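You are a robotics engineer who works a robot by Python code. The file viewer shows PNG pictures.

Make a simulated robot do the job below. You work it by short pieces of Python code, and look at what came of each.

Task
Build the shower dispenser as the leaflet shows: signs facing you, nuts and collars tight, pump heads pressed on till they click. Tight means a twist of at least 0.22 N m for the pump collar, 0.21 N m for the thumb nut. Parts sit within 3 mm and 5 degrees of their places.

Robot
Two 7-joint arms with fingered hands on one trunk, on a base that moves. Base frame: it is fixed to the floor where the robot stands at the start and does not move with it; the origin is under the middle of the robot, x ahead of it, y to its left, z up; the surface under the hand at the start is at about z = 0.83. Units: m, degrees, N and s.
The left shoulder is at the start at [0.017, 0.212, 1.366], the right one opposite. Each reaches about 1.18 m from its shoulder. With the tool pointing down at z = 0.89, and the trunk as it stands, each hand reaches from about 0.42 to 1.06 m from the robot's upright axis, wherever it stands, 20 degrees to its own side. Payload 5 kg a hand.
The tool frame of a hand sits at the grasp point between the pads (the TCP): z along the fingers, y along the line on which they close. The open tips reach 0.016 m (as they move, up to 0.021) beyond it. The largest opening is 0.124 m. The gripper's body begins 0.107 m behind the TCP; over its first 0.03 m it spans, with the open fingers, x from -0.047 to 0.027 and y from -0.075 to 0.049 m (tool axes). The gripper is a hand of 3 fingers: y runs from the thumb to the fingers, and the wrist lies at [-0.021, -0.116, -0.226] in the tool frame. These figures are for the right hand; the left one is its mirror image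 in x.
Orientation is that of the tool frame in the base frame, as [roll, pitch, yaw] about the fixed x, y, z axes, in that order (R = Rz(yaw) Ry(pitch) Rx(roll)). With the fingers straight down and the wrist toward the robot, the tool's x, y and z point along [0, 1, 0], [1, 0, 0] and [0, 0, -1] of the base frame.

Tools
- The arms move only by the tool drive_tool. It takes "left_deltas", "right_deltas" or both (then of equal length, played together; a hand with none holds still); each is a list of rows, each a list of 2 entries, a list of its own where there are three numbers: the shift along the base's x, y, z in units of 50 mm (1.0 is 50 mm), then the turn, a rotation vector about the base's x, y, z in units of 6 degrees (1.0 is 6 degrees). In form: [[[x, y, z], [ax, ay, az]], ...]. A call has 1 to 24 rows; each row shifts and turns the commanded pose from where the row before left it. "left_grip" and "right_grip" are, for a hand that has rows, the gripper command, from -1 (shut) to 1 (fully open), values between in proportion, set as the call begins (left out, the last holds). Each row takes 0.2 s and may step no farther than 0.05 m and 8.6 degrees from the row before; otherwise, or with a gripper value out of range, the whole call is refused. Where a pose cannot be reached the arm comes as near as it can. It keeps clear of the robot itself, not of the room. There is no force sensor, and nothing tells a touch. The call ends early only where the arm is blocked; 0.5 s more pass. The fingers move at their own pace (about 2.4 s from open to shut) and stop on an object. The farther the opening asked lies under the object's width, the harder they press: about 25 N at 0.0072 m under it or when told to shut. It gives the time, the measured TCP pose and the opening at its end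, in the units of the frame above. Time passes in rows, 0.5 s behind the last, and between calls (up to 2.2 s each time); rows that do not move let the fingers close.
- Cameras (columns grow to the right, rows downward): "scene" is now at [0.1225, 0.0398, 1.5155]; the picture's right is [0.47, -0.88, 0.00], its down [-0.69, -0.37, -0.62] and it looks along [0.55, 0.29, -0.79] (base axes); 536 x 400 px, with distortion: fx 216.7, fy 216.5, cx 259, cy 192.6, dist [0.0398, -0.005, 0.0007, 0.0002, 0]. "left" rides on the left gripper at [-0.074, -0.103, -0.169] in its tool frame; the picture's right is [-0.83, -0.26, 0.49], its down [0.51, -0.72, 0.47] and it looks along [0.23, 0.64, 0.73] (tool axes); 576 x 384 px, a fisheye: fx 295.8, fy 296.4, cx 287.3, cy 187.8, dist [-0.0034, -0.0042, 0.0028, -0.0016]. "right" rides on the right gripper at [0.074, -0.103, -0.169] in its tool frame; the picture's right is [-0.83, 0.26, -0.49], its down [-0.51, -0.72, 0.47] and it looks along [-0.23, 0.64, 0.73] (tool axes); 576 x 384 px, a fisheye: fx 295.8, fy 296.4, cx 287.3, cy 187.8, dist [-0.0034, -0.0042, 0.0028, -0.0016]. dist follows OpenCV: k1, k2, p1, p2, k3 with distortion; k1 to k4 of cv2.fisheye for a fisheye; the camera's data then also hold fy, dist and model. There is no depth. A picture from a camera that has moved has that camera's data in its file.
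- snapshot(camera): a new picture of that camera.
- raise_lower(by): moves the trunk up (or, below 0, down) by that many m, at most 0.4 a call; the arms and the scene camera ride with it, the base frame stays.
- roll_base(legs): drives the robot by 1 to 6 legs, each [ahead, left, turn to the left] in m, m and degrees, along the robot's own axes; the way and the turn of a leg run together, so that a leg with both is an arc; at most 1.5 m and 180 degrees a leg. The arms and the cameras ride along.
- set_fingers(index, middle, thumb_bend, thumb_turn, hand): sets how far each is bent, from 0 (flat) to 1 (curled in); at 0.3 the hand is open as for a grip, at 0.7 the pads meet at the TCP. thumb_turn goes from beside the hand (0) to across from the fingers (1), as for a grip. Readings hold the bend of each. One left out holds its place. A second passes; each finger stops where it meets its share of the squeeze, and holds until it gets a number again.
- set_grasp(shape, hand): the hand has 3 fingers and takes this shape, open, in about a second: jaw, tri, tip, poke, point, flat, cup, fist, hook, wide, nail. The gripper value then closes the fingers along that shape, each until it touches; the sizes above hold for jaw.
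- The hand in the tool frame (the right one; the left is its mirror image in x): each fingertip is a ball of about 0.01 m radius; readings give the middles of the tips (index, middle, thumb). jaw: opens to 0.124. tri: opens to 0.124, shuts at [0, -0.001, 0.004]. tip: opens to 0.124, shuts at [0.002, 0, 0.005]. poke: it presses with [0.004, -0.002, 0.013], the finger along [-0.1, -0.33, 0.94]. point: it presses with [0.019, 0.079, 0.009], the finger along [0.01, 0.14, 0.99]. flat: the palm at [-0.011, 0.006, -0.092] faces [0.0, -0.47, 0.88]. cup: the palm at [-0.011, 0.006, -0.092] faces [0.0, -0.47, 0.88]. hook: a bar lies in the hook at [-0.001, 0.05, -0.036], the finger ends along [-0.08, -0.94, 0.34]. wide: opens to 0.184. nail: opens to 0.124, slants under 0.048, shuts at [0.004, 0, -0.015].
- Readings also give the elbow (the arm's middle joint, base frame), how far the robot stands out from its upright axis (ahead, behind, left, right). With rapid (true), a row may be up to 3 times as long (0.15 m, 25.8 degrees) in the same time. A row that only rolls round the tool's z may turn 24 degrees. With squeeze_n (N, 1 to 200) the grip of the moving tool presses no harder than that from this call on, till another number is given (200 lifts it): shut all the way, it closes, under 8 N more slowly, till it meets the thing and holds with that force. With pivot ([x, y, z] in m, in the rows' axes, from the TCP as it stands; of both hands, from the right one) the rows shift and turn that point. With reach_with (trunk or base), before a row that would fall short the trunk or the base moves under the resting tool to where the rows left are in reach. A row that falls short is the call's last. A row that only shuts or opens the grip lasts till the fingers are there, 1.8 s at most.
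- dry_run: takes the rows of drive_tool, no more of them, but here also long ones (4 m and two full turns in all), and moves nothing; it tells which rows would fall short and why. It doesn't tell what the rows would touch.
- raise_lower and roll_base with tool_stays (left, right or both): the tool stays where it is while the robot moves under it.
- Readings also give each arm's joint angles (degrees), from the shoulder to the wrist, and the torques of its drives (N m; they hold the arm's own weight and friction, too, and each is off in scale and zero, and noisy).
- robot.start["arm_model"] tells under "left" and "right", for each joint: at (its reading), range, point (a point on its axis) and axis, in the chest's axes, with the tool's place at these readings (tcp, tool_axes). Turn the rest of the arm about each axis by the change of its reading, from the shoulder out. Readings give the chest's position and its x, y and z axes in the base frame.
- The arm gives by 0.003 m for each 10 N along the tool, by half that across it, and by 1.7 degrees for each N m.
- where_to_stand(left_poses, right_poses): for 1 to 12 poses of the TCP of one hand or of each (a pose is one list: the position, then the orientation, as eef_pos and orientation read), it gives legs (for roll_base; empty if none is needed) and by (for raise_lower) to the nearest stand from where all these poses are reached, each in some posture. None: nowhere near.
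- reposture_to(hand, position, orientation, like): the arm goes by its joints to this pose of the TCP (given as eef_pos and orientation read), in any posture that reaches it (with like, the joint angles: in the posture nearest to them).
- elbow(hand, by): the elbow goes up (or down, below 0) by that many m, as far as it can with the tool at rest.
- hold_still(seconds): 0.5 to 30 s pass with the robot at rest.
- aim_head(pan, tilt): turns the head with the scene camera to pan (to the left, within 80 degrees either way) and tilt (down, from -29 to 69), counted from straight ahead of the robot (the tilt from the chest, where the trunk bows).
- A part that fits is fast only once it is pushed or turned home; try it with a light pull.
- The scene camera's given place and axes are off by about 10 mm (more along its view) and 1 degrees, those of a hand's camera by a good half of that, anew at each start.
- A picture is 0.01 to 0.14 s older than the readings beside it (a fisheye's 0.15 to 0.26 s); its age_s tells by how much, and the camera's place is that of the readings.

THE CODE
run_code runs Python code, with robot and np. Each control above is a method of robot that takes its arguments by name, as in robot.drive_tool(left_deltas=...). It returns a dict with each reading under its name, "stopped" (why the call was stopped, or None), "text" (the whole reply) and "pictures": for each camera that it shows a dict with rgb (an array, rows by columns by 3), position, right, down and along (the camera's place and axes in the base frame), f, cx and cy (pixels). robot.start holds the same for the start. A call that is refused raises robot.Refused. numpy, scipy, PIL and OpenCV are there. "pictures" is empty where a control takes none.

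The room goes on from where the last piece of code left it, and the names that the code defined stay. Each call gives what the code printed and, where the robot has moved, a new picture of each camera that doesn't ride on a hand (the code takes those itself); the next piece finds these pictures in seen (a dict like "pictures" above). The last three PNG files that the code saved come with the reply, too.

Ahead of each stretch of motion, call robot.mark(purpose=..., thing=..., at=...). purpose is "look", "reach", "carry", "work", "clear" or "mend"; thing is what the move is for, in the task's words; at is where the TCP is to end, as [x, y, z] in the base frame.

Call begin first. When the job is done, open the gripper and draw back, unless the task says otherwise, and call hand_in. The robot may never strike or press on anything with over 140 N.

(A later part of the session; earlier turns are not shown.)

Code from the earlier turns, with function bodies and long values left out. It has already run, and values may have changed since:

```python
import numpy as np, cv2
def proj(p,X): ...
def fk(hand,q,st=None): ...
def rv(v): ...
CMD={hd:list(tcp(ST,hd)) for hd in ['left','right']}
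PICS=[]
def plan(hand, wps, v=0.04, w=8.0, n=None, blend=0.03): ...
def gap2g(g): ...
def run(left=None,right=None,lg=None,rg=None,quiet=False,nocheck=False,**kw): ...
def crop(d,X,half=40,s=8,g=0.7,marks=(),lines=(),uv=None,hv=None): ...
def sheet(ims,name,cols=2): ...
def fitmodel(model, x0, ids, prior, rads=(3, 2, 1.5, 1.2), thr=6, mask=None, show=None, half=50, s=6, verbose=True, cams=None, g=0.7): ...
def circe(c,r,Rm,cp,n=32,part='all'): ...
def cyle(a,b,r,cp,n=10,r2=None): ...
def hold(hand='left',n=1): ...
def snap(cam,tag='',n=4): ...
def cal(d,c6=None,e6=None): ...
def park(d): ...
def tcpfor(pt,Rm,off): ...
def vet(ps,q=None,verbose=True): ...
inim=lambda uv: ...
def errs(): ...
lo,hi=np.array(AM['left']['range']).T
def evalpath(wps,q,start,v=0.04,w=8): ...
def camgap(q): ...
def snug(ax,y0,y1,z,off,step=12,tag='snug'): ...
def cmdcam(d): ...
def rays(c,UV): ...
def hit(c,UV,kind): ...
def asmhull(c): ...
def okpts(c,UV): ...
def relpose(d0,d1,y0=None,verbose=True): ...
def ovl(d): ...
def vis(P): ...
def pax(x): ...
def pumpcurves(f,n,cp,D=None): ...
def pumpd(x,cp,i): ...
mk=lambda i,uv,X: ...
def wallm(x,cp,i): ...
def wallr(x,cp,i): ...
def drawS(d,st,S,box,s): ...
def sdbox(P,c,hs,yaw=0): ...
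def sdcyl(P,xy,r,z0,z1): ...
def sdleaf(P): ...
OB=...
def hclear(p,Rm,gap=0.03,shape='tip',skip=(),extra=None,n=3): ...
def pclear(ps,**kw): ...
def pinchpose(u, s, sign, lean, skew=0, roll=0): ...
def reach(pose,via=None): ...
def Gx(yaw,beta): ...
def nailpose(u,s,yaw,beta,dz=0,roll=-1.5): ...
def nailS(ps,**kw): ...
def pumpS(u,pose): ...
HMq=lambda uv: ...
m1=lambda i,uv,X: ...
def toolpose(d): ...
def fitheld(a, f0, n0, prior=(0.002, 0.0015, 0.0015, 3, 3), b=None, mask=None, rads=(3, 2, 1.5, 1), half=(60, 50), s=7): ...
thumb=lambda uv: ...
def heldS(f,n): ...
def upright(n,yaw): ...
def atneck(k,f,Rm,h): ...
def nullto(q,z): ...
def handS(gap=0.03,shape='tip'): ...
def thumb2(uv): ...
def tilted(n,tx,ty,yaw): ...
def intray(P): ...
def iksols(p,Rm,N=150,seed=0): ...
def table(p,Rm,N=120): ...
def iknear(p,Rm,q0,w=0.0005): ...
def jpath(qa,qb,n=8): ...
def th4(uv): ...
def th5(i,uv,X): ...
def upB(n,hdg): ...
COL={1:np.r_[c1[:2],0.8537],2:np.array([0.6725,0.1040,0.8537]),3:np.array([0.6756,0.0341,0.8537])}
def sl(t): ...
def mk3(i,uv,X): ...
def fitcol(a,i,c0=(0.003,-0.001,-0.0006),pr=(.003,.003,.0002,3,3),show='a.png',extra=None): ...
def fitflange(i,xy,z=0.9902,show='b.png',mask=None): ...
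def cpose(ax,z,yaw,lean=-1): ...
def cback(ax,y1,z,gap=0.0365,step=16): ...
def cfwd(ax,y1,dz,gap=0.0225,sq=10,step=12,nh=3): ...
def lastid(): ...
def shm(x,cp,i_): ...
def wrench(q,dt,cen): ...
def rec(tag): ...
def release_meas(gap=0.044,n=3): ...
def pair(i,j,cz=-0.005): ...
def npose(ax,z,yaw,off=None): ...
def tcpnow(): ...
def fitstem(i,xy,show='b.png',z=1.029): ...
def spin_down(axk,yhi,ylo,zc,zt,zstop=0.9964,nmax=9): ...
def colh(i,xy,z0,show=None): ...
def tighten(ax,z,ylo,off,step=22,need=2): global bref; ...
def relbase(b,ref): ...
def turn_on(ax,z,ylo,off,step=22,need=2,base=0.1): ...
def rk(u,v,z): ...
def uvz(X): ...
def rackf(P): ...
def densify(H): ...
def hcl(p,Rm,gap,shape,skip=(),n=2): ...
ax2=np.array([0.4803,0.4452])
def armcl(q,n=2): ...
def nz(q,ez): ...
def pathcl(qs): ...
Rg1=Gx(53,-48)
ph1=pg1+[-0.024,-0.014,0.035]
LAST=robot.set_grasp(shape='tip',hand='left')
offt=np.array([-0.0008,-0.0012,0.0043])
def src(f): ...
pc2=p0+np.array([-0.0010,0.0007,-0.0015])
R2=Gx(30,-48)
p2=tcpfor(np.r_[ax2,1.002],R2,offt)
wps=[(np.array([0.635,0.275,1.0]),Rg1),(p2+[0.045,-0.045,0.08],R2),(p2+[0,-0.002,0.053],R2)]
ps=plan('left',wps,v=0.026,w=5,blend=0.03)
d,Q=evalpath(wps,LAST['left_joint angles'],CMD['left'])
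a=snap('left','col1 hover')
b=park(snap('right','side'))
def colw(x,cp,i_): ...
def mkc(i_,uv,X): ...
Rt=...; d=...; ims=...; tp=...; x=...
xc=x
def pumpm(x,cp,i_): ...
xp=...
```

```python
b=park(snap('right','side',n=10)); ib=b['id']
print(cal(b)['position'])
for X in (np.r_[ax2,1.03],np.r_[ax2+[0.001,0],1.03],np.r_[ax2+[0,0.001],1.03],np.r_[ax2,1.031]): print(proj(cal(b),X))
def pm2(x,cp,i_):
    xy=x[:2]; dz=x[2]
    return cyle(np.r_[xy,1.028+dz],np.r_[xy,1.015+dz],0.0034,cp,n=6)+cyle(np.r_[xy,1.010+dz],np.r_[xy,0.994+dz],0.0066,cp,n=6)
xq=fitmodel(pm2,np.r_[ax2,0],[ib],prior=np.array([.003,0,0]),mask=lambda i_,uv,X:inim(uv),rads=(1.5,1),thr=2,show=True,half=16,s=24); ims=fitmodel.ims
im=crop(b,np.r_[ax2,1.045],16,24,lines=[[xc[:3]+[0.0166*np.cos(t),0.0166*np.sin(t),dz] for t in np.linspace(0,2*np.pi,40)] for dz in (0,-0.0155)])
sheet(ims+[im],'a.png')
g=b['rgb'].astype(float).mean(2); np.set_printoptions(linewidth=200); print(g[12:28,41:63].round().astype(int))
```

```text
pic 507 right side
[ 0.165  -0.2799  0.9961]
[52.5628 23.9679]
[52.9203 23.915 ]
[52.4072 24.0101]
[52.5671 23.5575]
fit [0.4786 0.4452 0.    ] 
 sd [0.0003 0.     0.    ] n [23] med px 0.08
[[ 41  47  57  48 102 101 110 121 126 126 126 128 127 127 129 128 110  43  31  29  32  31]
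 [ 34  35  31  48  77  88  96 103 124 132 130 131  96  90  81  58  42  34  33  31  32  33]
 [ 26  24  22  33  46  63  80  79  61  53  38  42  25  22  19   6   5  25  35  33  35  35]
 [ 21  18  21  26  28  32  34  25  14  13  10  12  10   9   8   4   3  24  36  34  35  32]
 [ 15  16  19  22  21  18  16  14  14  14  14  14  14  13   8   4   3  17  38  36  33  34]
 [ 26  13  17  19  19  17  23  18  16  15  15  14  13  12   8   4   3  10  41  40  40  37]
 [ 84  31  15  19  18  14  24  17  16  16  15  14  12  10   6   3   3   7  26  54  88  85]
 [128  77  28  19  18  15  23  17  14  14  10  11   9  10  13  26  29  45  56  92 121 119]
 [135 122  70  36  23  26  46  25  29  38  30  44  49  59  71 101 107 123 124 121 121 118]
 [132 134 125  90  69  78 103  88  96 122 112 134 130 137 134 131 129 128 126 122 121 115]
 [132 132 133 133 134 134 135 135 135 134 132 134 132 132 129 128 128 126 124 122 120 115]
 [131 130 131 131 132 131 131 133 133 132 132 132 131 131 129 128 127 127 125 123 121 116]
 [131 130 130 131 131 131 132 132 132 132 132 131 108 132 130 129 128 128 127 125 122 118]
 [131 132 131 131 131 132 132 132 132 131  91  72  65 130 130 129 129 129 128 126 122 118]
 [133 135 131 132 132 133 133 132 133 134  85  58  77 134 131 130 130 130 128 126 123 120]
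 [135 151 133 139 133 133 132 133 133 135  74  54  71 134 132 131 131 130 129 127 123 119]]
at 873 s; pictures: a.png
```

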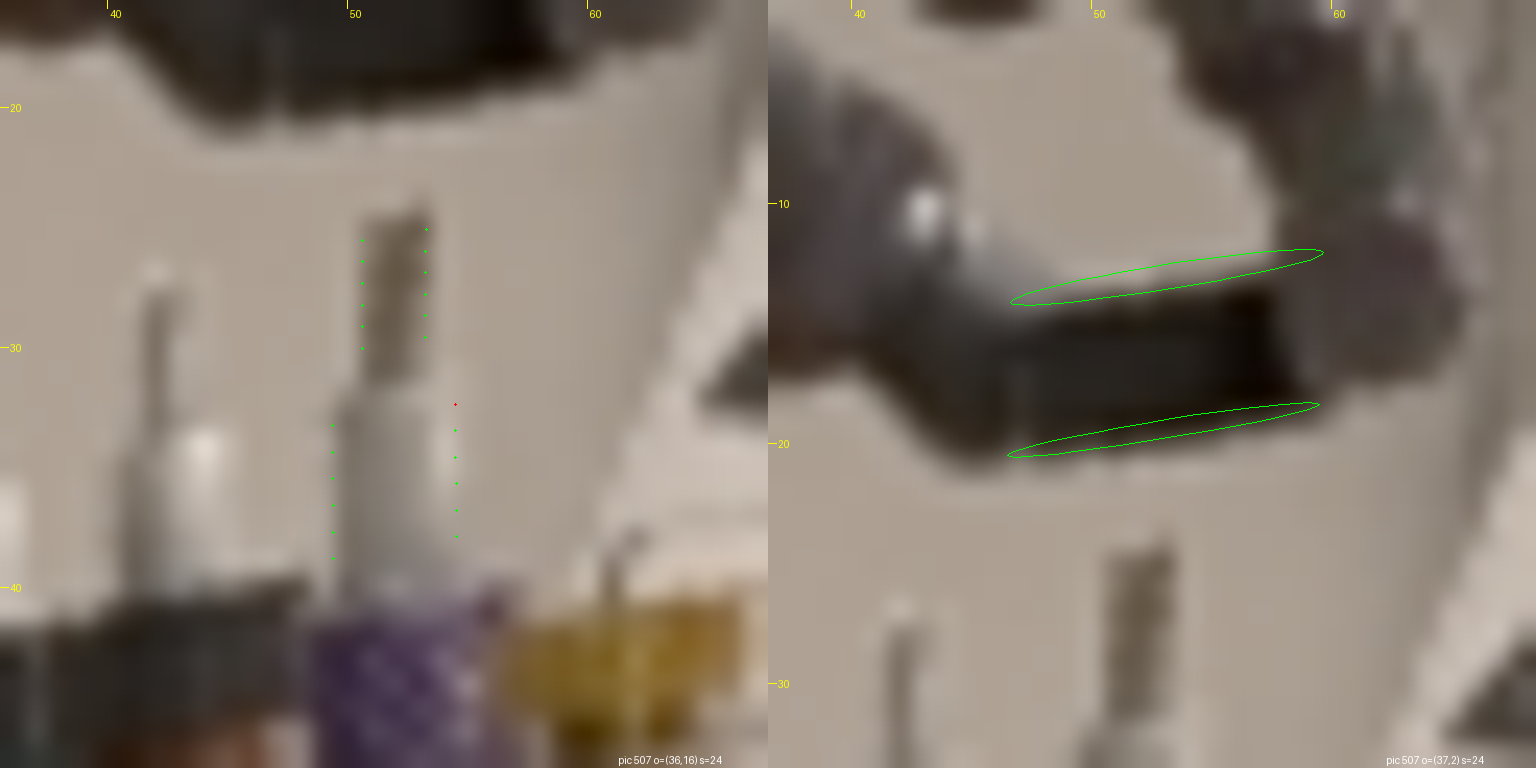

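```python
bref=b
p0=CMD['left'][0].copy()
pA=p0+[-0.0013,0.0023,-0.008]; pB=p0+[-0.0013,0.0023,-0.037]
ps=plan('left',[(pA,R2),(pB,R2)],v=0.008,blend=0.004)
run(left=ps+[ps[-1]]*2)
a=snap('left','col1 on stem'); print(LAST['left_fingertips']); ia=a['id']
tp,Rt=toolpose(a)
b=park(snap('right','side',n=10))
xc=fitmodel(colw,np.r_[tp+[0.002,0.0004,0.001],0,0],[ia],prior=np.array([.0005,.002,.002,3,3]),mask=mkc,rads=(3,2,1.5,1),thr=2.5,show=True,half=40,s=11); ims=fitmodel.ims
print('rel',xc[:3]-tp)
sheet([crop(a,np.r_[ax2,1.015],40,11,marks=[np.r_[ax2,1.029]]),crop(b,np.r_[ax2,1.012],20,22,marks=[np.r_[ax2,1.029]])],'b.png')
sheet(ims,'a.png')
```

```text
left t 874.5 pos [0.4793 0.4456 1.0179] err mm [ 2.   2.5 -3.6] ori [-179.7, -47.9, 29.8] err [0.12 0.19 0.02] gap 0.0318 elbow [-0.1296, 0.5569, 1.0664]
pic 508 left col1 on stem
[[-0.003, 0.0252, 0.0052], [0.0136, -0.004, -0.0654], [-0.0012, -0.0238, 0.0025]]
pic 509 right side
fit [ 0.4802  0.4458  1.0189  0.138  -0.4795] 
 sd [0.0005 0.0001 0.0002 0.3894 0.3722] n [72] med px 0.13
rel [0.0019 0.0004 0.0008]
at 875 s; pictures: scene, b.png, a.png
```

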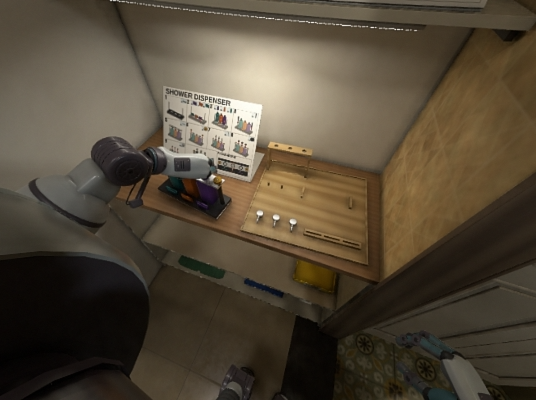

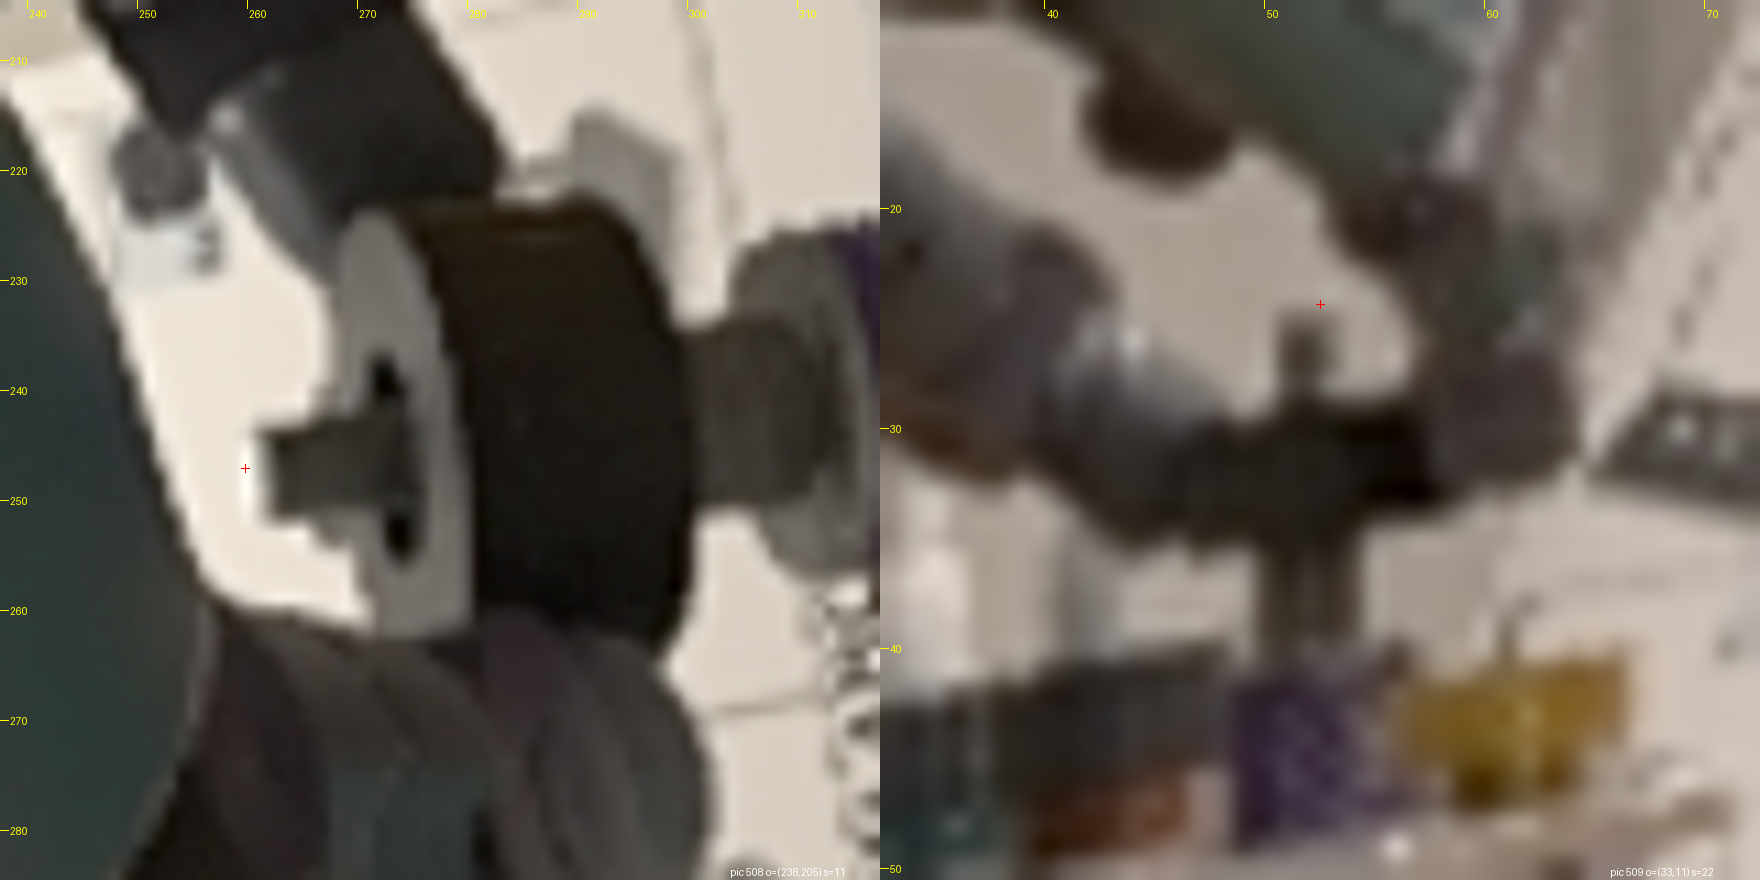

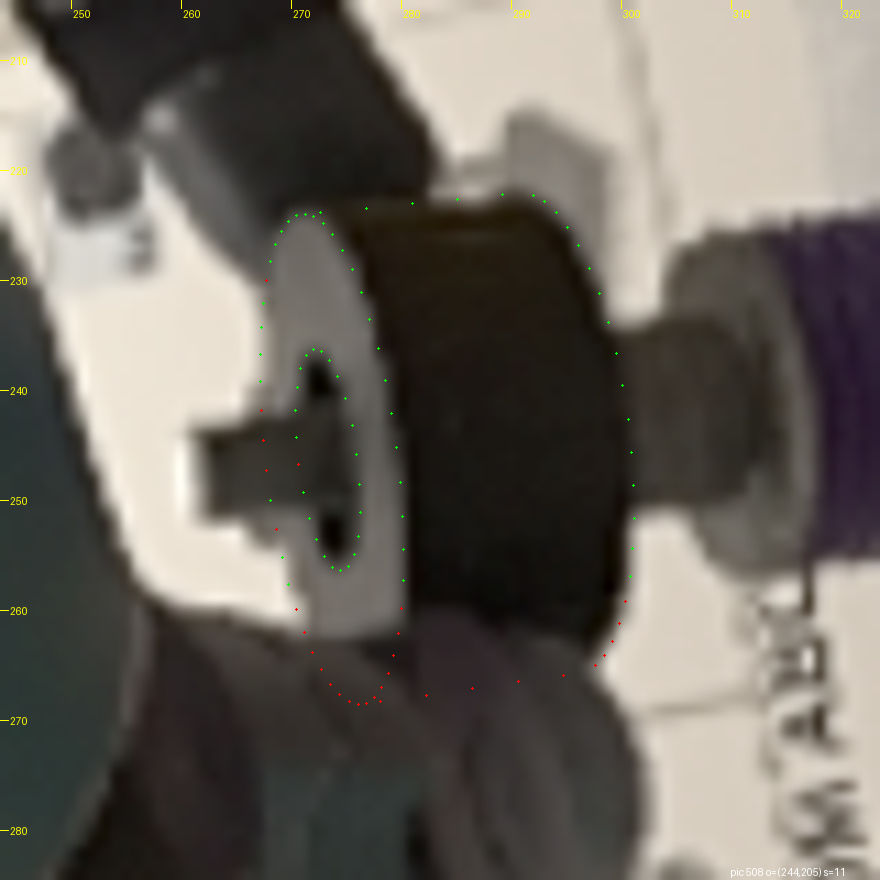

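```python
g=b['rgb'].astype(float).mean(2); print(np.arange(42,63)); 
for v in range(23,44): print(v,' '.join('%3d'%t for t in g[v,42:63]))
c=cal(b)
for dz in (0,-0.0155):
    P=proj(c,np.array([np.r_[0.4786,0.4452,1.0195]+[0.0166*np.cos(t),0.0166*np.sin(t),dz] for t in np.linspace(0,2*np.pi,90)])); print(P[P[:,0].argmin()],P[P[:,0].argmax()])
print(proj(c,np.r_[0.4786,0.4452,1.025]),proj(c,np.r_[0.4786,0.4452,0.997]))
d=cal(a); print(toolpose(a)[0],LAST['left_eef_pos'])
```

```text
[42 43 44 45 46 47 48 49 50 51 52 53 54 55 56 57 58 59 60 61 62]
23  42  86 129 128 129 129 127 127 127 130 132 130 107  63  34  26  29  26  30  38  42
24  41  68 130 130 130 129 128 126 127 129 131 142 133 122  62  29  32  25  28  34  43
25  72  91 128 129 132 130 129 127 127  81  77  92 127 128  99  41  27  27  26  30  66
26  93  90 154 116 129 132 131 129 129  50  37  78 127 128 123  63  30  25  24  50  55
27  64  63 103  87 101 120 131 133 135  42  33  69 129 131 137  50  26  27  26  32  30
28  36  41  68  73  80  88 112 135 138  51  39  91 109 103  77  30  26  21  23  26  28
29  25  31  43  53  65  69  72 114  82  24  14  26  31  27  15  17  25  22  23  28  30
30  20  26  28  30  36  26  18  32  20  11   8   7   3   2   2  10  25  26  28  30  31
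31  19  22  22  20  16  13  10  11  10  13  12  11   6   5   3   6  29  28  25  26  29
32  16  19  19  17  11  14  13  13  12  14  11  12   9   5   3   4  22  28  31  29  34
33  16  19  19  15  13  17  14  14  13  13  13  11   8   2   1   1  12  38  73  70  98
34  40  18  16  12  12  15  12  11  13  13  11   9   8  23  32  36  55  96 128 123 149
35  73  42  24  29  44  20  23  25  12  12  12  10  27  94 109 125 123 123 123 127 149
36  94  86  75  99 116  70  89  93  30  13  20  17  40 124 124 124 125 121 121 146 153
37  90 104 131 141 137 133 139 122  38  18  28  22  45 125 123 123 123 120 119 149 148
38  82 100 137 137 134 136 138 119  38  22  30  24  44 123 124 123 123 120 127 123 104
39  78 103 138 141 136 137 116 102  37  25  28  27  48 115 110 125 122 121 147  89 141
40  69  90  77  71  59  45  55  94  42  30  48  45  61  73  49  87 123 130 140  74 146
41  21  26  24  23  26  26  47  56  38  27  36  52  50  41  33  69 106 109  79  66  78
42  15  17  23  23  28  31  36  23  18  19  27  34  36  41  59  54  58  55  56  65  66
43  16  20  28  25  29  30  32  20  19  31  25  29  51  53  58  51  50  49  54  54  83
[45.4668 29.5177] [58.3975 27.2895]
[45.5091 35.9235] [58.3917 33.6334]
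[51.9374 26.1133] [51.9761 37.6259]
[0.4783 0.4454 1.0181] [0.4793, 0.4456, 1.0179]
at 875 s; pictures: none, as the robot has not moved
```

```python
p0=CMD['left'][0].copy()
ps=[(p0+[-0.0016,0,-0.001],R2),(p0+[-0.0016,0,-0.003],R2),(p0+[-0.0016,0,-0.0055],R2),(p0+[-0.0016,0,-0.008],R2),(p0+[-0.0016,0,-0.0095],R2)]
run(left=ps+[ps[-1]]*2)
def lookc(tag):
    global a,b,xc
    a=snap('left',tag); print(LAST['left_fingertips']); tp,Rt=toolpose(a)
    b=park(snap('right','side',n=10))
    xc=fitmodel(colw,np.r_[tp+[0.002,0.0004,0.001],0,0],[a['id']],prior=np.array([.0005,.002,.002,3,3]),mask=mkc,rads=(3,2,1.5,1),thr=2.5,show=True,half=40,s=11); ims=fitmodel.ims
    print('rel',xc[:3]-tp, 'base',relbase(b,bref['id']))
    sheet([ims[0],crop(b,np.r_[ax2,1.012],20,22,marks=[np.r_[ax2,1.029]])],'b.png')
lookc('col1 on body')
```

```text
left t 876.0 pos [0.4761 0.4457 1.0086] err mm [ 0.4  2.6 -3.4] ori [-179.7, -47.9, 29.8] err [0.12 0.19 0.02] gap 0.0318 elbow [-0.1337, 0.5542, 1.065]
pic 510 left col1 on body
[[-0.003, 0.0252, 0.0052], [0.0127, -0.0038, -0.066], [-0.0012, -0.0238, 0.0025]]
pic 511 right side
fit [ 0.4781  0.4458  1.0097  0.1575 -0.0186] 
 sd [0.0005 0.0001 0.0002 0.4168 0.3451] n [75] med px 0.16
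rel [0.0019 0.0003 0.0007] base [ 0.06 -0.02]
at 876 s; pictures: scene, b.png
```

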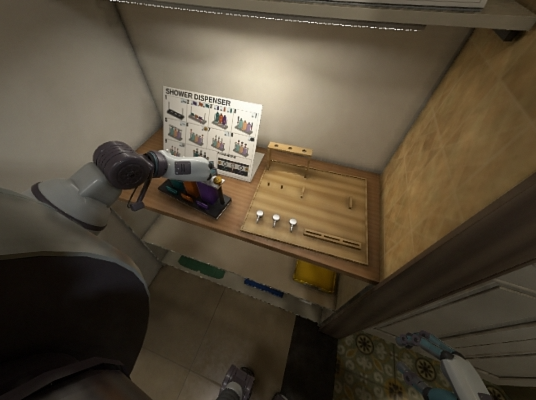

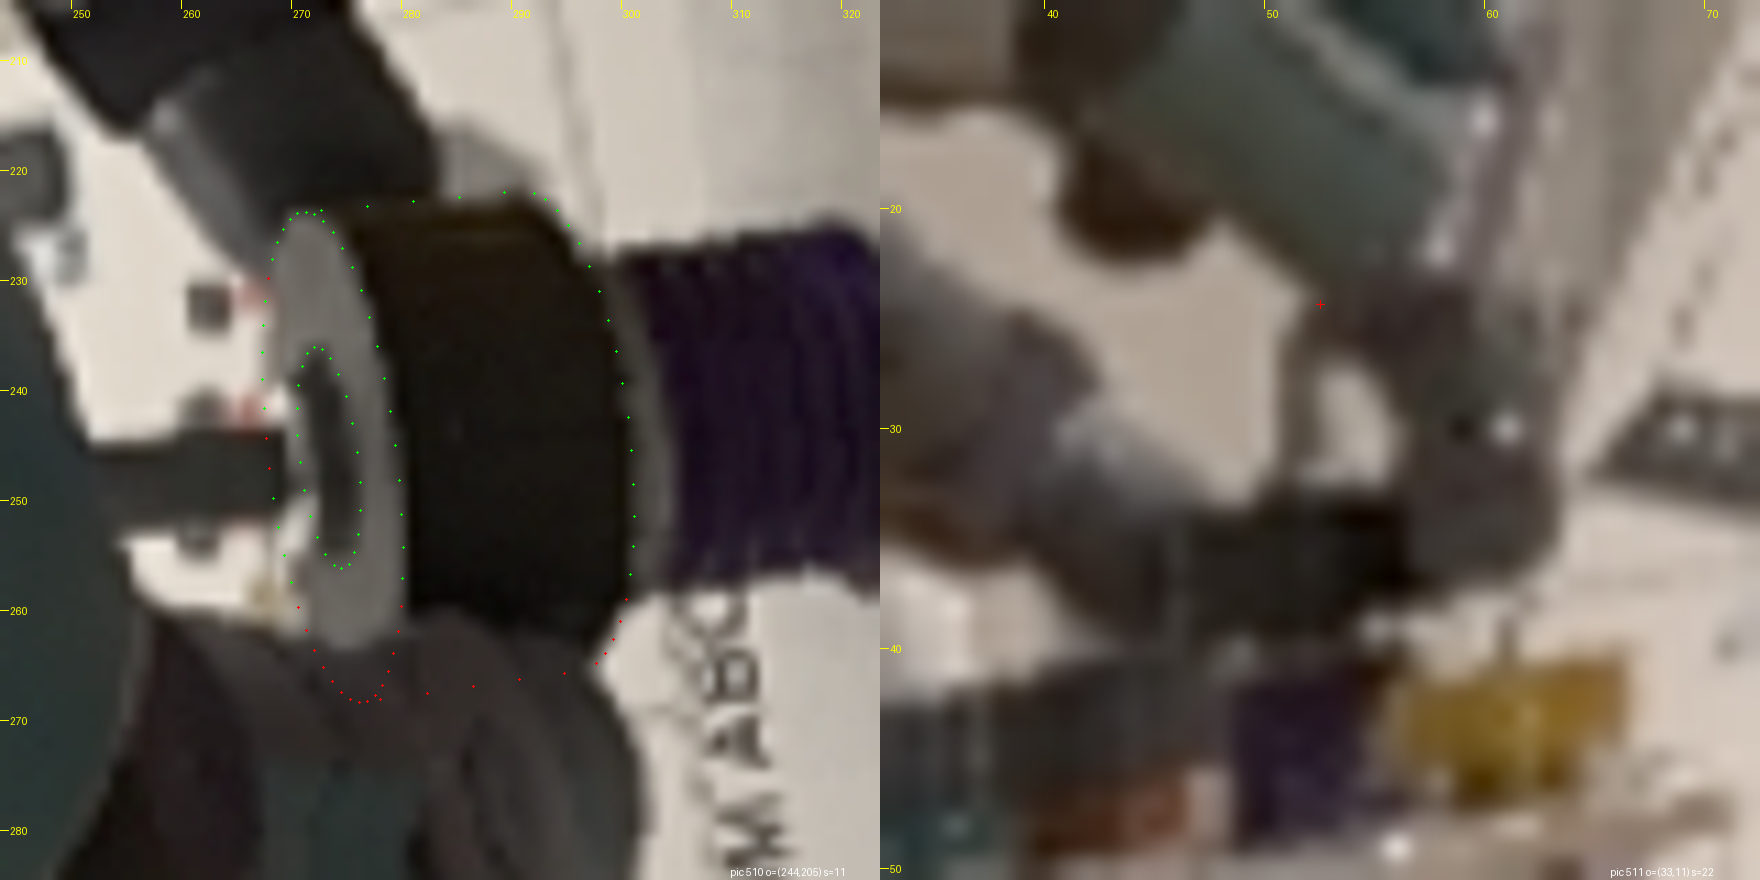

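```python
p0=CMD['left'][0].copy()
ps=[(p0+[0.0003,0,-0.002],R2),(p0+[0.0005,0,-0.004],R2),(p0+[0.0005,0,-0.0056],R2)]
run(left=ps+[ps[-1]]*2)
lookc('col1 on neck')
```

```text
left t 877.1 pos [0.4769 0.4456 1.0048] err mm [ 0.7  2.5 -1.6] ori [-179.7, -47.9, 29.8] err [0.12 0.19 0.02] gap 0.0318 elbow [-0.1362, 0.5541, 1.0626]
pic 512 left col1 on neck
[[-0.003, 0.0252, 0.0052], [0.0127, -0.0038, -0.066], [-0.0012, -0.0238, 0.0025]]
pic 513 right side
fit [ 0.479   0.4456  1.0048 -0.3048 -0.2392] 
 sd [0.0005 0.0001 0.0002 0.4437 0.389 ] n [70] med px 0.12
rel [0.002  0.0005 0.0008] base [0.05 0.02]
at 877 s; pictures: scene, b.png
```

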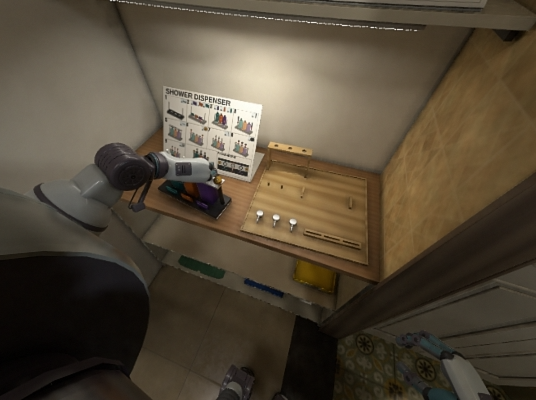

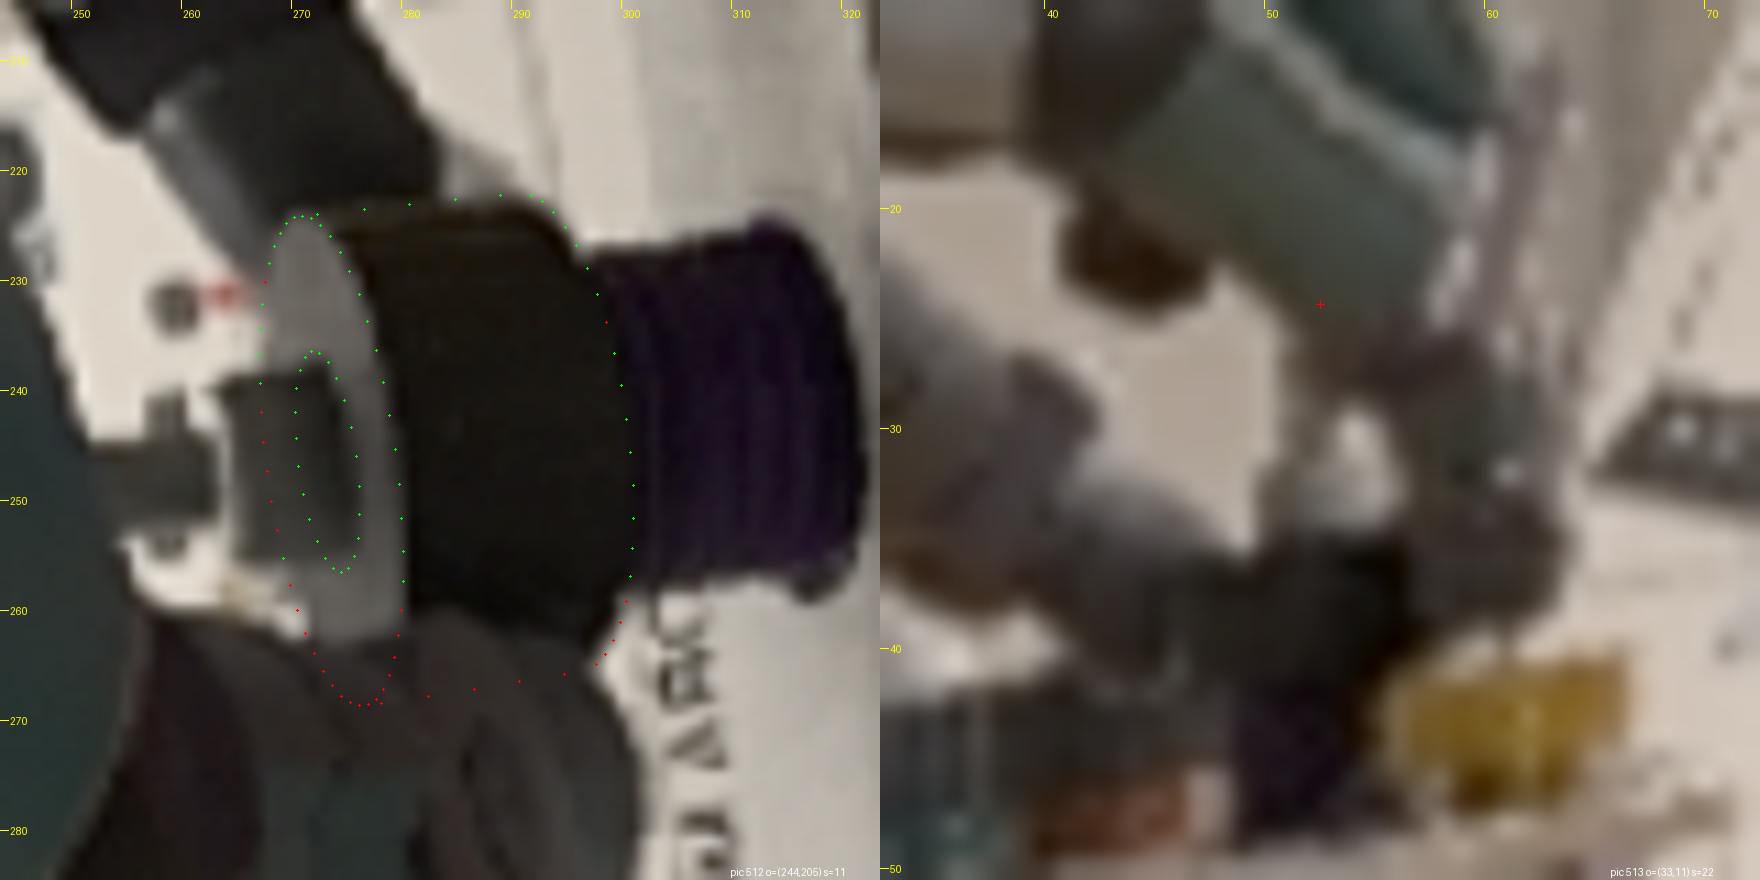

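```python
axk=ax2.copy(); offk=np.array([0.002,-0.0013,0])
p0=CMD['left'][0].copy()
for pm,Rm_ in [(p0+[0,0,0.058],Gx(45,-36)),(p0+[0,0,0.058],Gx(40,-30)),(p0+[0,0,0.058],Gx(55,-25))]:
    wps=[(p0+[0,0,0.03],R2),(pm,Rm_)]
    d,Q=evalpath(wps,LAST['left_joint angles'],CMD['left']); print(d,Q[-1].round(), hclear(pm,Rm_,gap=0.124,shape='jaw',n=3))
    wps2=[cpose(axk,1.055,135),cpose(axk,1.0015,135)]
    d2,Q2=evalpath(wps2,Q[-1],wps[-1]); print('  ',d2,Q2[-1].round(),fk('left',Q2[-1])[1].round(3))
    d3,Q3=evalpath([cpose(axk,1.0015,y) for y in (105,75,40)],Q2[-1],wps2[-1]); print('  ',d3,Q3[-1].round())
print(OB['colM'](np.array([[0.4803,0.5178,1.0]])))
for y in (150,140,130,120,90,60,45,40,30,20):
    print(y,hclear(*cpose(axk,0.992,y),gap=0.0365,shape='jaw',skip=('pumpR','neck2')))
for i in (470,480,490,495): print(i,PICS[i].get('tag'),PICS[i]['st']['left_joint angles'],PICS[i]['st']['left_elbow'],PICS[i]['st']['left_orientation'])
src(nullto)
```

```text
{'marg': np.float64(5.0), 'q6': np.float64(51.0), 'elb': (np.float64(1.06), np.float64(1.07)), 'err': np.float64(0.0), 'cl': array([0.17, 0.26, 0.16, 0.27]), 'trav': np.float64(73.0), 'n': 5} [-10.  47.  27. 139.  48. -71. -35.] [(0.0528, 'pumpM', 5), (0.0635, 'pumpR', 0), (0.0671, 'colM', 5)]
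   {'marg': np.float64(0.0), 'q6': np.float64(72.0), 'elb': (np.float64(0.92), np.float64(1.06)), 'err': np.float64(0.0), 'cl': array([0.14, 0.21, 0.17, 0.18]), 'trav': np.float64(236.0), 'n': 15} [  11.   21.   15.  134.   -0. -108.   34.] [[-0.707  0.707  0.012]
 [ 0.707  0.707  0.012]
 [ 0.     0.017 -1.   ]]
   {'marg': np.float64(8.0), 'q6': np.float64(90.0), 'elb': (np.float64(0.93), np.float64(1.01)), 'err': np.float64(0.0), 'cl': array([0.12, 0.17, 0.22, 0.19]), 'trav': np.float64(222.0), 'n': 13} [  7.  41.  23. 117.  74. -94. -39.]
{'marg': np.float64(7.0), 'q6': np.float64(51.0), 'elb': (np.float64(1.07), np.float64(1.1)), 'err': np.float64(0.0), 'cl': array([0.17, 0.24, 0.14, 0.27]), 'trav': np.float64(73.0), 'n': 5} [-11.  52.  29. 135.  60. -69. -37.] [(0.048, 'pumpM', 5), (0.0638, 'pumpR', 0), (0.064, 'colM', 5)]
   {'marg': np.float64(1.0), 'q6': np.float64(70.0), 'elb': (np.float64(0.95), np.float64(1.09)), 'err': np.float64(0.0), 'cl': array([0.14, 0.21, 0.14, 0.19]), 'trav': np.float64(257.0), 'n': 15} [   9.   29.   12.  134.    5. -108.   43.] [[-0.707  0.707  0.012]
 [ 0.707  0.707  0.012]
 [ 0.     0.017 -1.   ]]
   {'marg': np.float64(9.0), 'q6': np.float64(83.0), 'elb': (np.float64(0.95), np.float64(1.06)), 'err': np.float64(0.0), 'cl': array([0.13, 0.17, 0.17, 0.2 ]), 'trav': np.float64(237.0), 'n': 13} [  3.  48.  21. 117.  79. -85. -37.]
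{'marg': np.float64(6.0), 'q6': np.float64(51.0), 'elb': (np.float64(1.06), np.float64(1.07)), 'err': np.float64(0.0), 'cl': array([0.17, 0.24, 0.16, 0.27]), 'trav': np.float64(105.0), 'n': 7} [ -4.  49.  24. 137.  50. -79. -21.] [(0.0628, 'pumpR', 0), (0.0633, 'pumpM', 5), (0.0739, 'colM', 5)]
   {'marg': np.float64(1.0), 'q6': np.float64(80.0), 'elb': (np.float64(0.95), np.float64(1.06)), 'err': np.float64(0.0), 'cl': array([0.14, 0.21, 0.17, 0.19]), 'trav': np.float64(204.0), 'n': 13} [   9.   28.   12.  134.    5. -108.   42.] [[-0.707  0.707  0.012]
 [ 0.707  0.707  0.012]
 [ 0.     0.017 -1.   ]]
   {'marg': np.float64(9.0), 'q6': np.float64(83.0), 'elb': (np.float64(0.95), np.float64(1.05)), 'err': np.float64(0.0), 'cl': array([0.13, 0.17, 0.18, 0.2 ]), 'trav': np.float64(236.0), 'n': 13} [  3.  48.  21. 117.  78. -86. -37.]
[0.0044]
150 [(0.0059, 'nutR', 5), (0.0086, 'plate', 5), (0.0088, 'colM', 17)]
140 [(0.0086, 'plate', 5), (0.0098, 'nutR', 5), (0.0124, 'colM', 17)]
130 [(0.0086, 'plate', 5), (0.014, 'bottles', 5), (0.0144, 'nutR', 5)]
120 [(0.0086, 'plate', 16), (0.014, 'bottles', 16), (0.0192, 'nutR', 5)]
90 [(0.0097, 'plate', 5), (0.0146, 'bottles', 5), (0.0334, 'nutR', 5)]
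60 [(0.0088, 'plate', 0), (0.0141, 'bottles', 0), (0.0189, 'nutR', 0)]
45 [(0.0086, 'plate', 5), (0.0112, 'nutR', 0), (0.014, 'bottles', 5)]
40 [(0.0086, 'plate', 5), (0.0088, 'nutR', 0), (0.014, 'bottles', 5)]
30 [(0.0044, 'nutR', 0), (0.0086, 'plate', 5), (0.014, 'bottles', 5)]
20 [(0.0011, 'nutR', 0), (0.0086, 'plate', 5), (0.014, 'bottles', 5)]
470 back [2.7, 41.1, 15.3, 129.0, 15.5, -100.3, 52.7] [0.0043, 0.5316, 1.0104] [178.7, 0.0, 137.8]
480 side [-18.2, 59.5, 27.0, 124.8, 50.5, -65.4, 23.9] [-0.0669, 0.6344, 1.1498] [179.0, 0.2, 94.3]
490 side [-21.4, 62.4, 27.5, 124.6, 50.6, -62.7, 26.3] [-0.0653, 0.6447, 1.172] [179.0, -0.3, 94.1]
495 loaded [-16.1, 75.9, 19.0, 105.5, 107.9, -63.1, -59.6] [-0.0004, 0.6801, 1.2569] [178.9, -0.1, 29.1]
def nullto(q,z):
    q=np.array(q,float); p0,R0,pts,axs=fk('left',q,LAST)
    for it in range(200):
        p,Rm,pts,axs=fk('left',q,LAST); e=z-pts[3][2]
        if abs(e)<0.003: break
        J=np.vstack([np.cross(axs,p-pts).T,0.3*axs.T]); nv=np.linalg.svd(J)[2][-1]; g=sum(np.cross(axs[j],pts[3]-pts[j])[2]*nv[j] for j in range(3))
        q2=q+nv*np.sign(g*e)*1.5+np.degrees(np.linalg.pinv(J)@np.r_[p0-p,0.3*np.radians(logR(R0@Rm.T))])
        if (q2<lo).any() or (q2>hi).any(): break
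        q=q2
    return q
at 877 s; pictures: none, as the robot has not moved
```

```python
for pm,Rm_,mid in [(p0+[0,0,0.055],Gx(45,-36),70),(p0+[0,0,0.055],Gx(45,-30),75),(p0+[0,0,0.055],Gx(40,-36),60),(p0+[0,0,0.055],Gx(45,-30),90)]:
    wps=[(p0+[0,0,0.03],R2),(pm,Rm_)]
    d,Q=evalpath(wps,LAST['left_joint angles'],CMD['left']); print(d['marg'],d['elb'],Q[-1].round(), hclear(pm,Rm_,gap=0.124,shape='jaw',n=1))
    wps2=[cpose(axk,1.055,mid),cpose(axk,1.045,115),cpose(axk,1.025,135),cpose(axk,1.0015,135)]
    d2,Q2=evalpath(wps2,Q[-1],wps[-1]); print('  ',d2,Q2[-1].round(),np.minimum(Q2-lo,hi-Q2).min(0).round())
    d3,Q3=evalpath([cpose(axk,1.0015,y) for y in (105,75,40)],Q2[-1],wps2[-1]); print('  ',d3,Q3[-1].round())
```

```text
5.0 (np.float64(1.06), np.float64(1.07)) [-10.  47.  27. 139.  48. -70. -35.] [(0.0513, 'pumpM', 5)]
   {'marg': np.float64(6.0), 'q6': np.float64(72.0), 'elb': (np.float64(0.98), np.float64(1.06)), 'err': np.float64(0.0), 'cl': array([0.14, 0.19, 0.16, 0.21]), 'trav': np.float64(252.0), 'n': 16} [   7.   36.    9.  134.   10. -107.   51.] [ 57.  59. 121.   6. 103.   6. 121.]
   {'marg': np.float64(9.0), 'q6': np.float64(75.0), 'elb': (np.float64(0.98), np.float64(1.1)), 'err': np.float64(0.0), 'cl': array([0.13, 0.17, 0.14, 0.21]), 'trav': np.float64(254.0), 'n': 13} [ -1.  55.  19. 117.  83. -78. -36.]
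6.0 (np.float64(1.07), np.float64(1.08)) [ -9.  50.  27. 137.  54. -72. -32.] [(0.0515, 'pumpM', 5)]
   {'marg': np.float64(7.0), 'q6': np.float64(73.0), 'elb': (np.float64(0.99), np.float64(1.08)), 'err': np.float64(0.0), 'cl': array([0.14, 0.2 , 0.15, 0.21]), 'trav': np.float64(233.0), 'n': 15} [   7.   37.    8.  134.   11. -106.   53.] [ 58.  60. 120.   8. 106.   7. 119.]
   {'marg': np.float64(9.0), 'q6': np.float64(73.0), 'elb': (np.float64(0.99), np.float64(1.11)), 'err': np.float64(0.0), 'cl': array([0.13, 0.17, 0.13, 0.22]), 'trav': np.float64(258.0), 'n': 13} [ -2.  57.  18. 117.  84. -76. -36.]
6.0 (np.float64(1.07), np.float64(1.08)) [-13.  49.  29. 138.  54. -67. -40.] [(0.0462, 'pumpM', 5)]
   {'marg': np.float64(7.0), 'q6': np.float64(69.0), 'elb': (np.float64(1.01), np.float64(1.08)), 'err': np.float64(0.0), 'cl': array([0.15, 0.18, 0.15, 0.22]), 'trav': np.float64(287.0), 'n': 17} [   7.   41.    7.  134.   13. -106.   56.] [ 54.  64. 119.   7.  94.   8. 116.]
   {'marg': np.float64(9.0), 'q6': np.float64(70.0), 'elb': (np.float64(1.01), np.float64(1.14)), 'err': np.float64(0.0), 'cl': array([0.13, 0.17, 0.11, 0.22]), 'trav': np.float64(267.0), 'n': 13} [ -4.  60.  18. 117.  86. -72. -35.]
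6.0 (np.float64(1.07), np.float64(1.08)) [ -9.  50.  27. 137.  54. -72. -32.] [(0.0515, 'pumpM', 5)]
   {'marg': np.float64(6.0), 'q6': np.float64(73.0), 'elb': (np.float64(0.98), np.float64(1.07)), 'err': np.float64(0.0), 'cl': array([0.14, 0.21, 0.15, 0.21]), 'trav': np.float64(219.0), 'n': 14} [   8.   35.   10.  134.    9. -107.   50.] [ 58.  58. 121.   8. 111.   6. 122.]
   {'marg': np.float64(9.0), 'q6': np.float64(76.0), 'elb': (np.float64(0.98), np.float64(1.09)), 'err': np.float64(0.0), 'cl': array([0.13, 0.17, 0.14, 0.21]), 'trav': np.float64(251.0), 'n': 13} [ -1.  54.  19. 117.  82. -79. -36.]
at 877 s; pictures: none, as the robot has not moved
```

```python
pm,Rm_=p0+[0,0,0.055],Gx(45,-30)
robot.mark(purpose='clear',thing='pump collar',at=pm.round(4).tolist())
ps=hold('left',2)+plan('left',[(p0+[0,0,0.03],R2),(pm,Rm_)],v=0.016,w=7,blend=0.01)
run(left=ps,lg=gap2g(0.048))
LAST=robot.set_grasp(shape='jaw',hand='left')
robot.mark(purpose='reach',thing='pump collar',at=cpose(axk,1.0015,135)[0].round(4).tolist())
ps=plan('left',[cpose(axk,1.055,90),cpose(axk,1.048,120),cpose(axk,1.035,135)],v=0.02,w=7.5,blend=0.015)
print(len(ps),pclear(ps,gap=0.08,shape='jaw'))
assert vet(ps)
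run(left=ps+[ps[-1]]*2,lg=gap2g(0.042))
a=snap('left','over col1'); ia=a['id']
x=colh(ia,axk,1.0055,show='b.png'); print(x, errs())
sheet([crop(a,np.r_[axk,1.0055],45,10,marks=[np.r_[axk,1.0055],np.r_[axk,1.029]])],'a.png')
```

```text
left t 880.4 pos [0.4763 0.4455 1.0583] err mm [ 0.1  2.4 -3.1] ori [-179.7, -30.1, 44.8] err [ 0.25  0.11 -0.05] gap 0.0474 elbow [-0.0504, 0.5871, 1.0784]
15 [(0.0235, 'pumpM', 16, 14), (0.0305, 'colM', 16, 14), (0.0354, 'pumpR', 5, 14), (0.0382, 'nutR', 5, 14)]
rows 15 clear asm/shelf/wall/table [0.163 0.21  0.151 0.209] err 0.0 margin [ 57.  59. 120.   7. 110.   4. 122.] end [  11.   36.   10.  136.   12. -111.   50.] [0.06 0.5  0.98]
left t 885.4 pos [0.4838 0.4471 1.0331] err mm [ 1.2  2.4 -1.9] ori [178.8, -0.1, 135.1] err [ 0.21 -0.07  0.1 ] gap 0.0434 elbow [0.0551, 0.495, 0.9858]
pic 514 left over col1
[0.4783 0.4454 1.0018] (array([ 1.2,  2.4, -1.9]), array([ 0.21, -0.07,  0.1 ]))
at 885 s; pictures: scene, b.png, a.png
```

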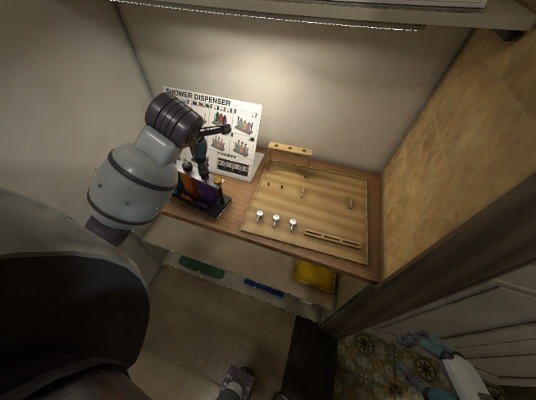

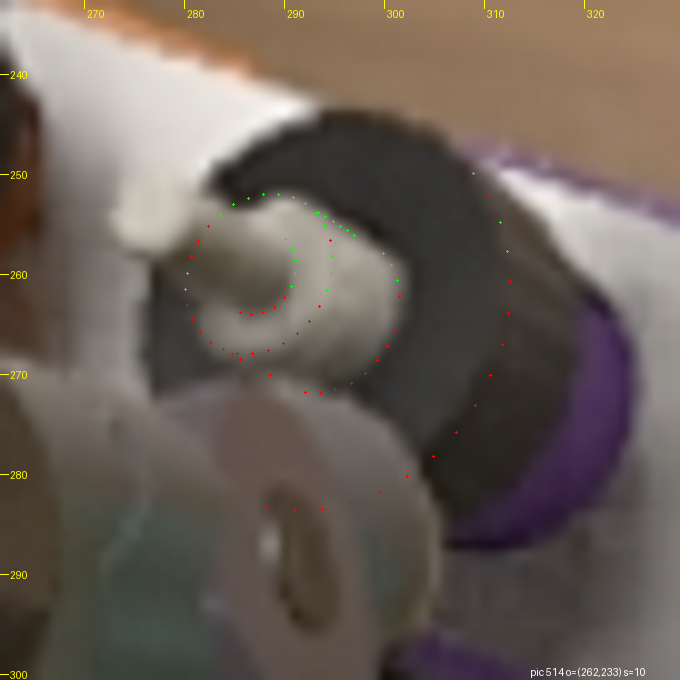

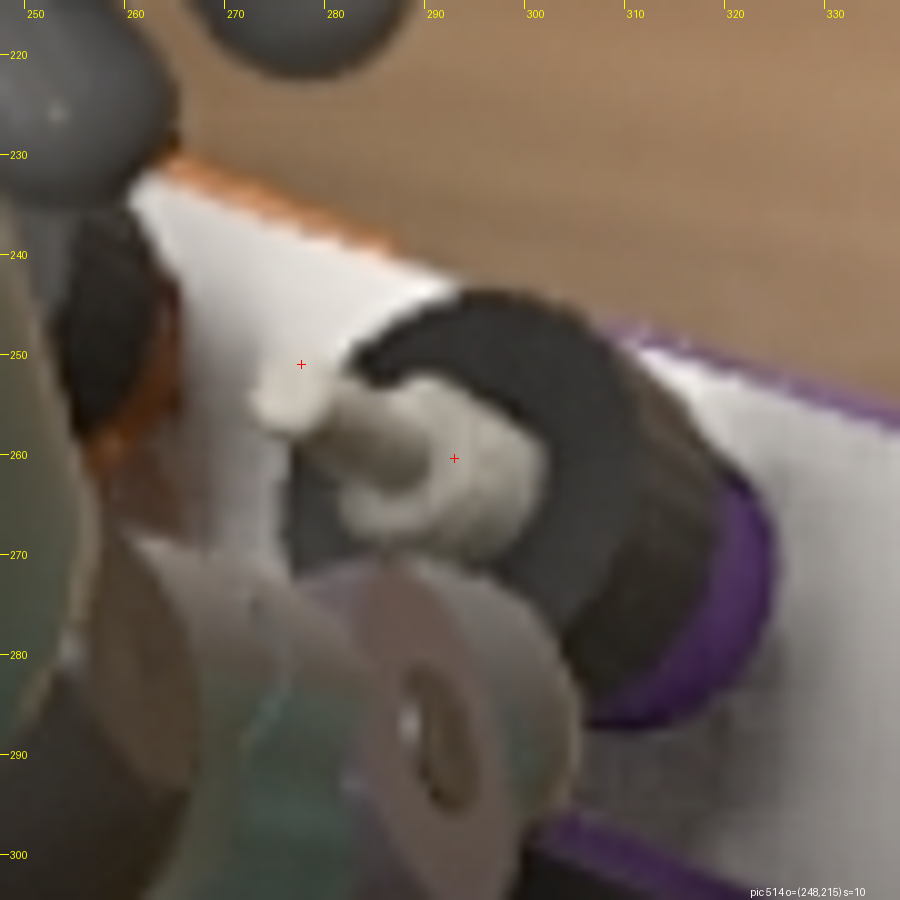

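```python
def fullc(x,cp,i_):
    xy=x[:2]; dz=x[2]; zc=x[3]; I=np.eye(3)
    return cyle(np.r_[xy,1.029+dz],np.r_[xy,1.0135+dz],0.0034,cp,n=6)+cyle(np.r_[xy,1.0127+dz],np.r_[xy,zc+dz+0.001],0.0066,cp,n=4)+[circe(np.r_[xy,1.029+dz],0.0034,I,cp,n=20),circe(np.r_[xy,1.0127+dz],0.0066,I,cp,n=24,part='near'),circe(np.r_[xy,zc+dz],0.0068,I,cp,n=24,part='near'),circe(np.r_[xy,zc+dz],0.0166,I,cp,n=48),circe(np.r_[xy,zc+dz-0.0155],0.0166,I,cp,n=48,part='near')]+cyle(np.r_[xy,zc+dz],np.r_[xy,zc+dz-0.0155],0.0166,cp,n=5)
x=fitmodel(fullc,np.r_[0.4785,0.4455,0,1.0045],[ia],prior=np.array([.002,.002,.0007,.002]),mask=lambda i_,uv,X:(uv[:,1]<268)|(uv[:,0]>307),rads=(2.5,1.5,1),thr=2.5,show='b.png',half=34,s=12)
print(toolpose(a)[0],LAST['left_eef_pos'])
```

```text
fit [ 0.4786  0.4452 -0.0002  1.0042] 
 sd [0.0001 0.0004 0.0006 0.0002] n [95] med px 0.19
[0.4828 0.4465 1.033 ] [0.4838, 0.4471, 1.0331]
at 885 s; pictures: b.png
```

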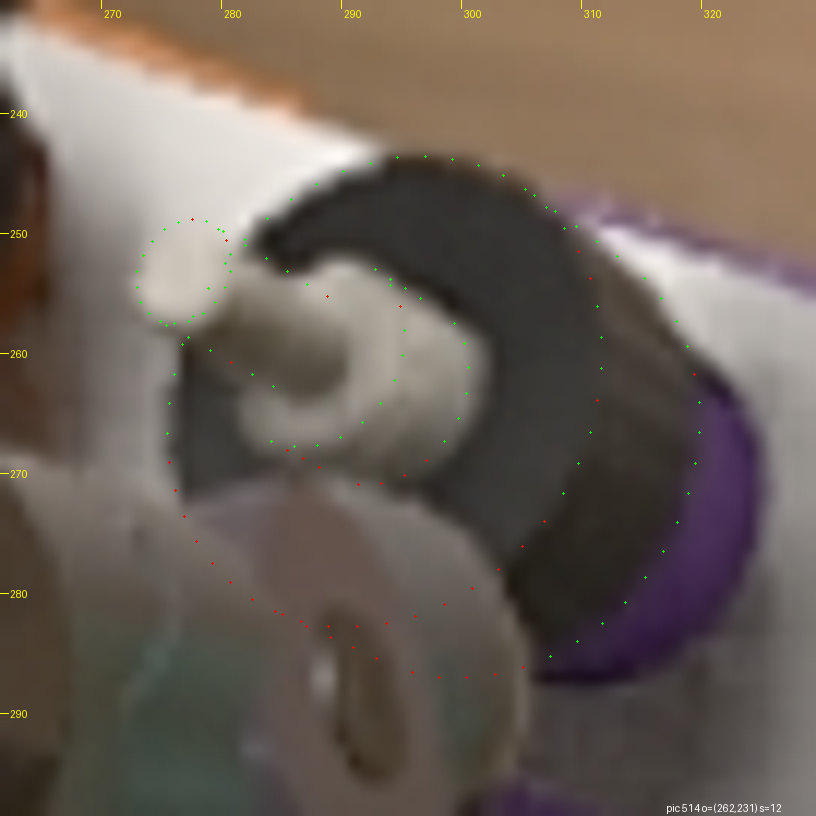

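```python
ax2=np.array([0.4788,0.4453]); axk=ax2-np.array([0.0006,0.0022])
zt=1.003
ps=plan('left',[cpose(axk,1.022,135),cpose(axk,zt,135)],v=0.012,blend=0.006)
run(left=ps+[ps[-1]],lg=gap2g(0.040))
print(errs(),LAST['left_joint angles'])
robot.mark(purpose='work',thing='pump collar',at=cpose(axk,0.9945,45)[0].round(4).tolist())
bref=park(snap('right','side'))
cfwd(axk,42,-0.003)
a=snap('left','fwd1'); b=park(snap('right','side'))
print(relbase(b,bref['id']))
sheet([crop(a,np.r_[ax2,1.005],40,11,marks=[np.r_[ax2,1.0045],np.r_[ax2,1.029]]),crop(b,np.r_[ax2,1.0],20,22)],'a.png')
```

```text
left t 886.5 pos [0.4808 0.4458 0.999 ] err mm [ 0.3  3.2 -4. ] ori [178.9, -0.3, 134.9] err [ 0.28  0.14 -0.1 ] gap 0.0414 elbow [0.0331, 0.4866, 0.9731]
(array([ 0.3,  3.2, -4. ]), array([ 0.28,  0.14, -0.1 ])) [7.3, 34.3, 9.8, 134.4, 9.0, -106.7, 49.3]
pic 515 right side
 fwd end err [0.6, 2.7, -0.4] [0.11, -0.57, -0.0] gap 0.0247 tips [[-8.5, 21.1, 5.0], [14.9, 19.6, 4.2], [0.2, -24.9, 2.4]] tq [0.87, 0.55, 0.2] elb 1.0958
pic 516 left fwd1
pic 517 right side
[-0.01 -0.01]
at 890 s; pictures: scene, a.png
```

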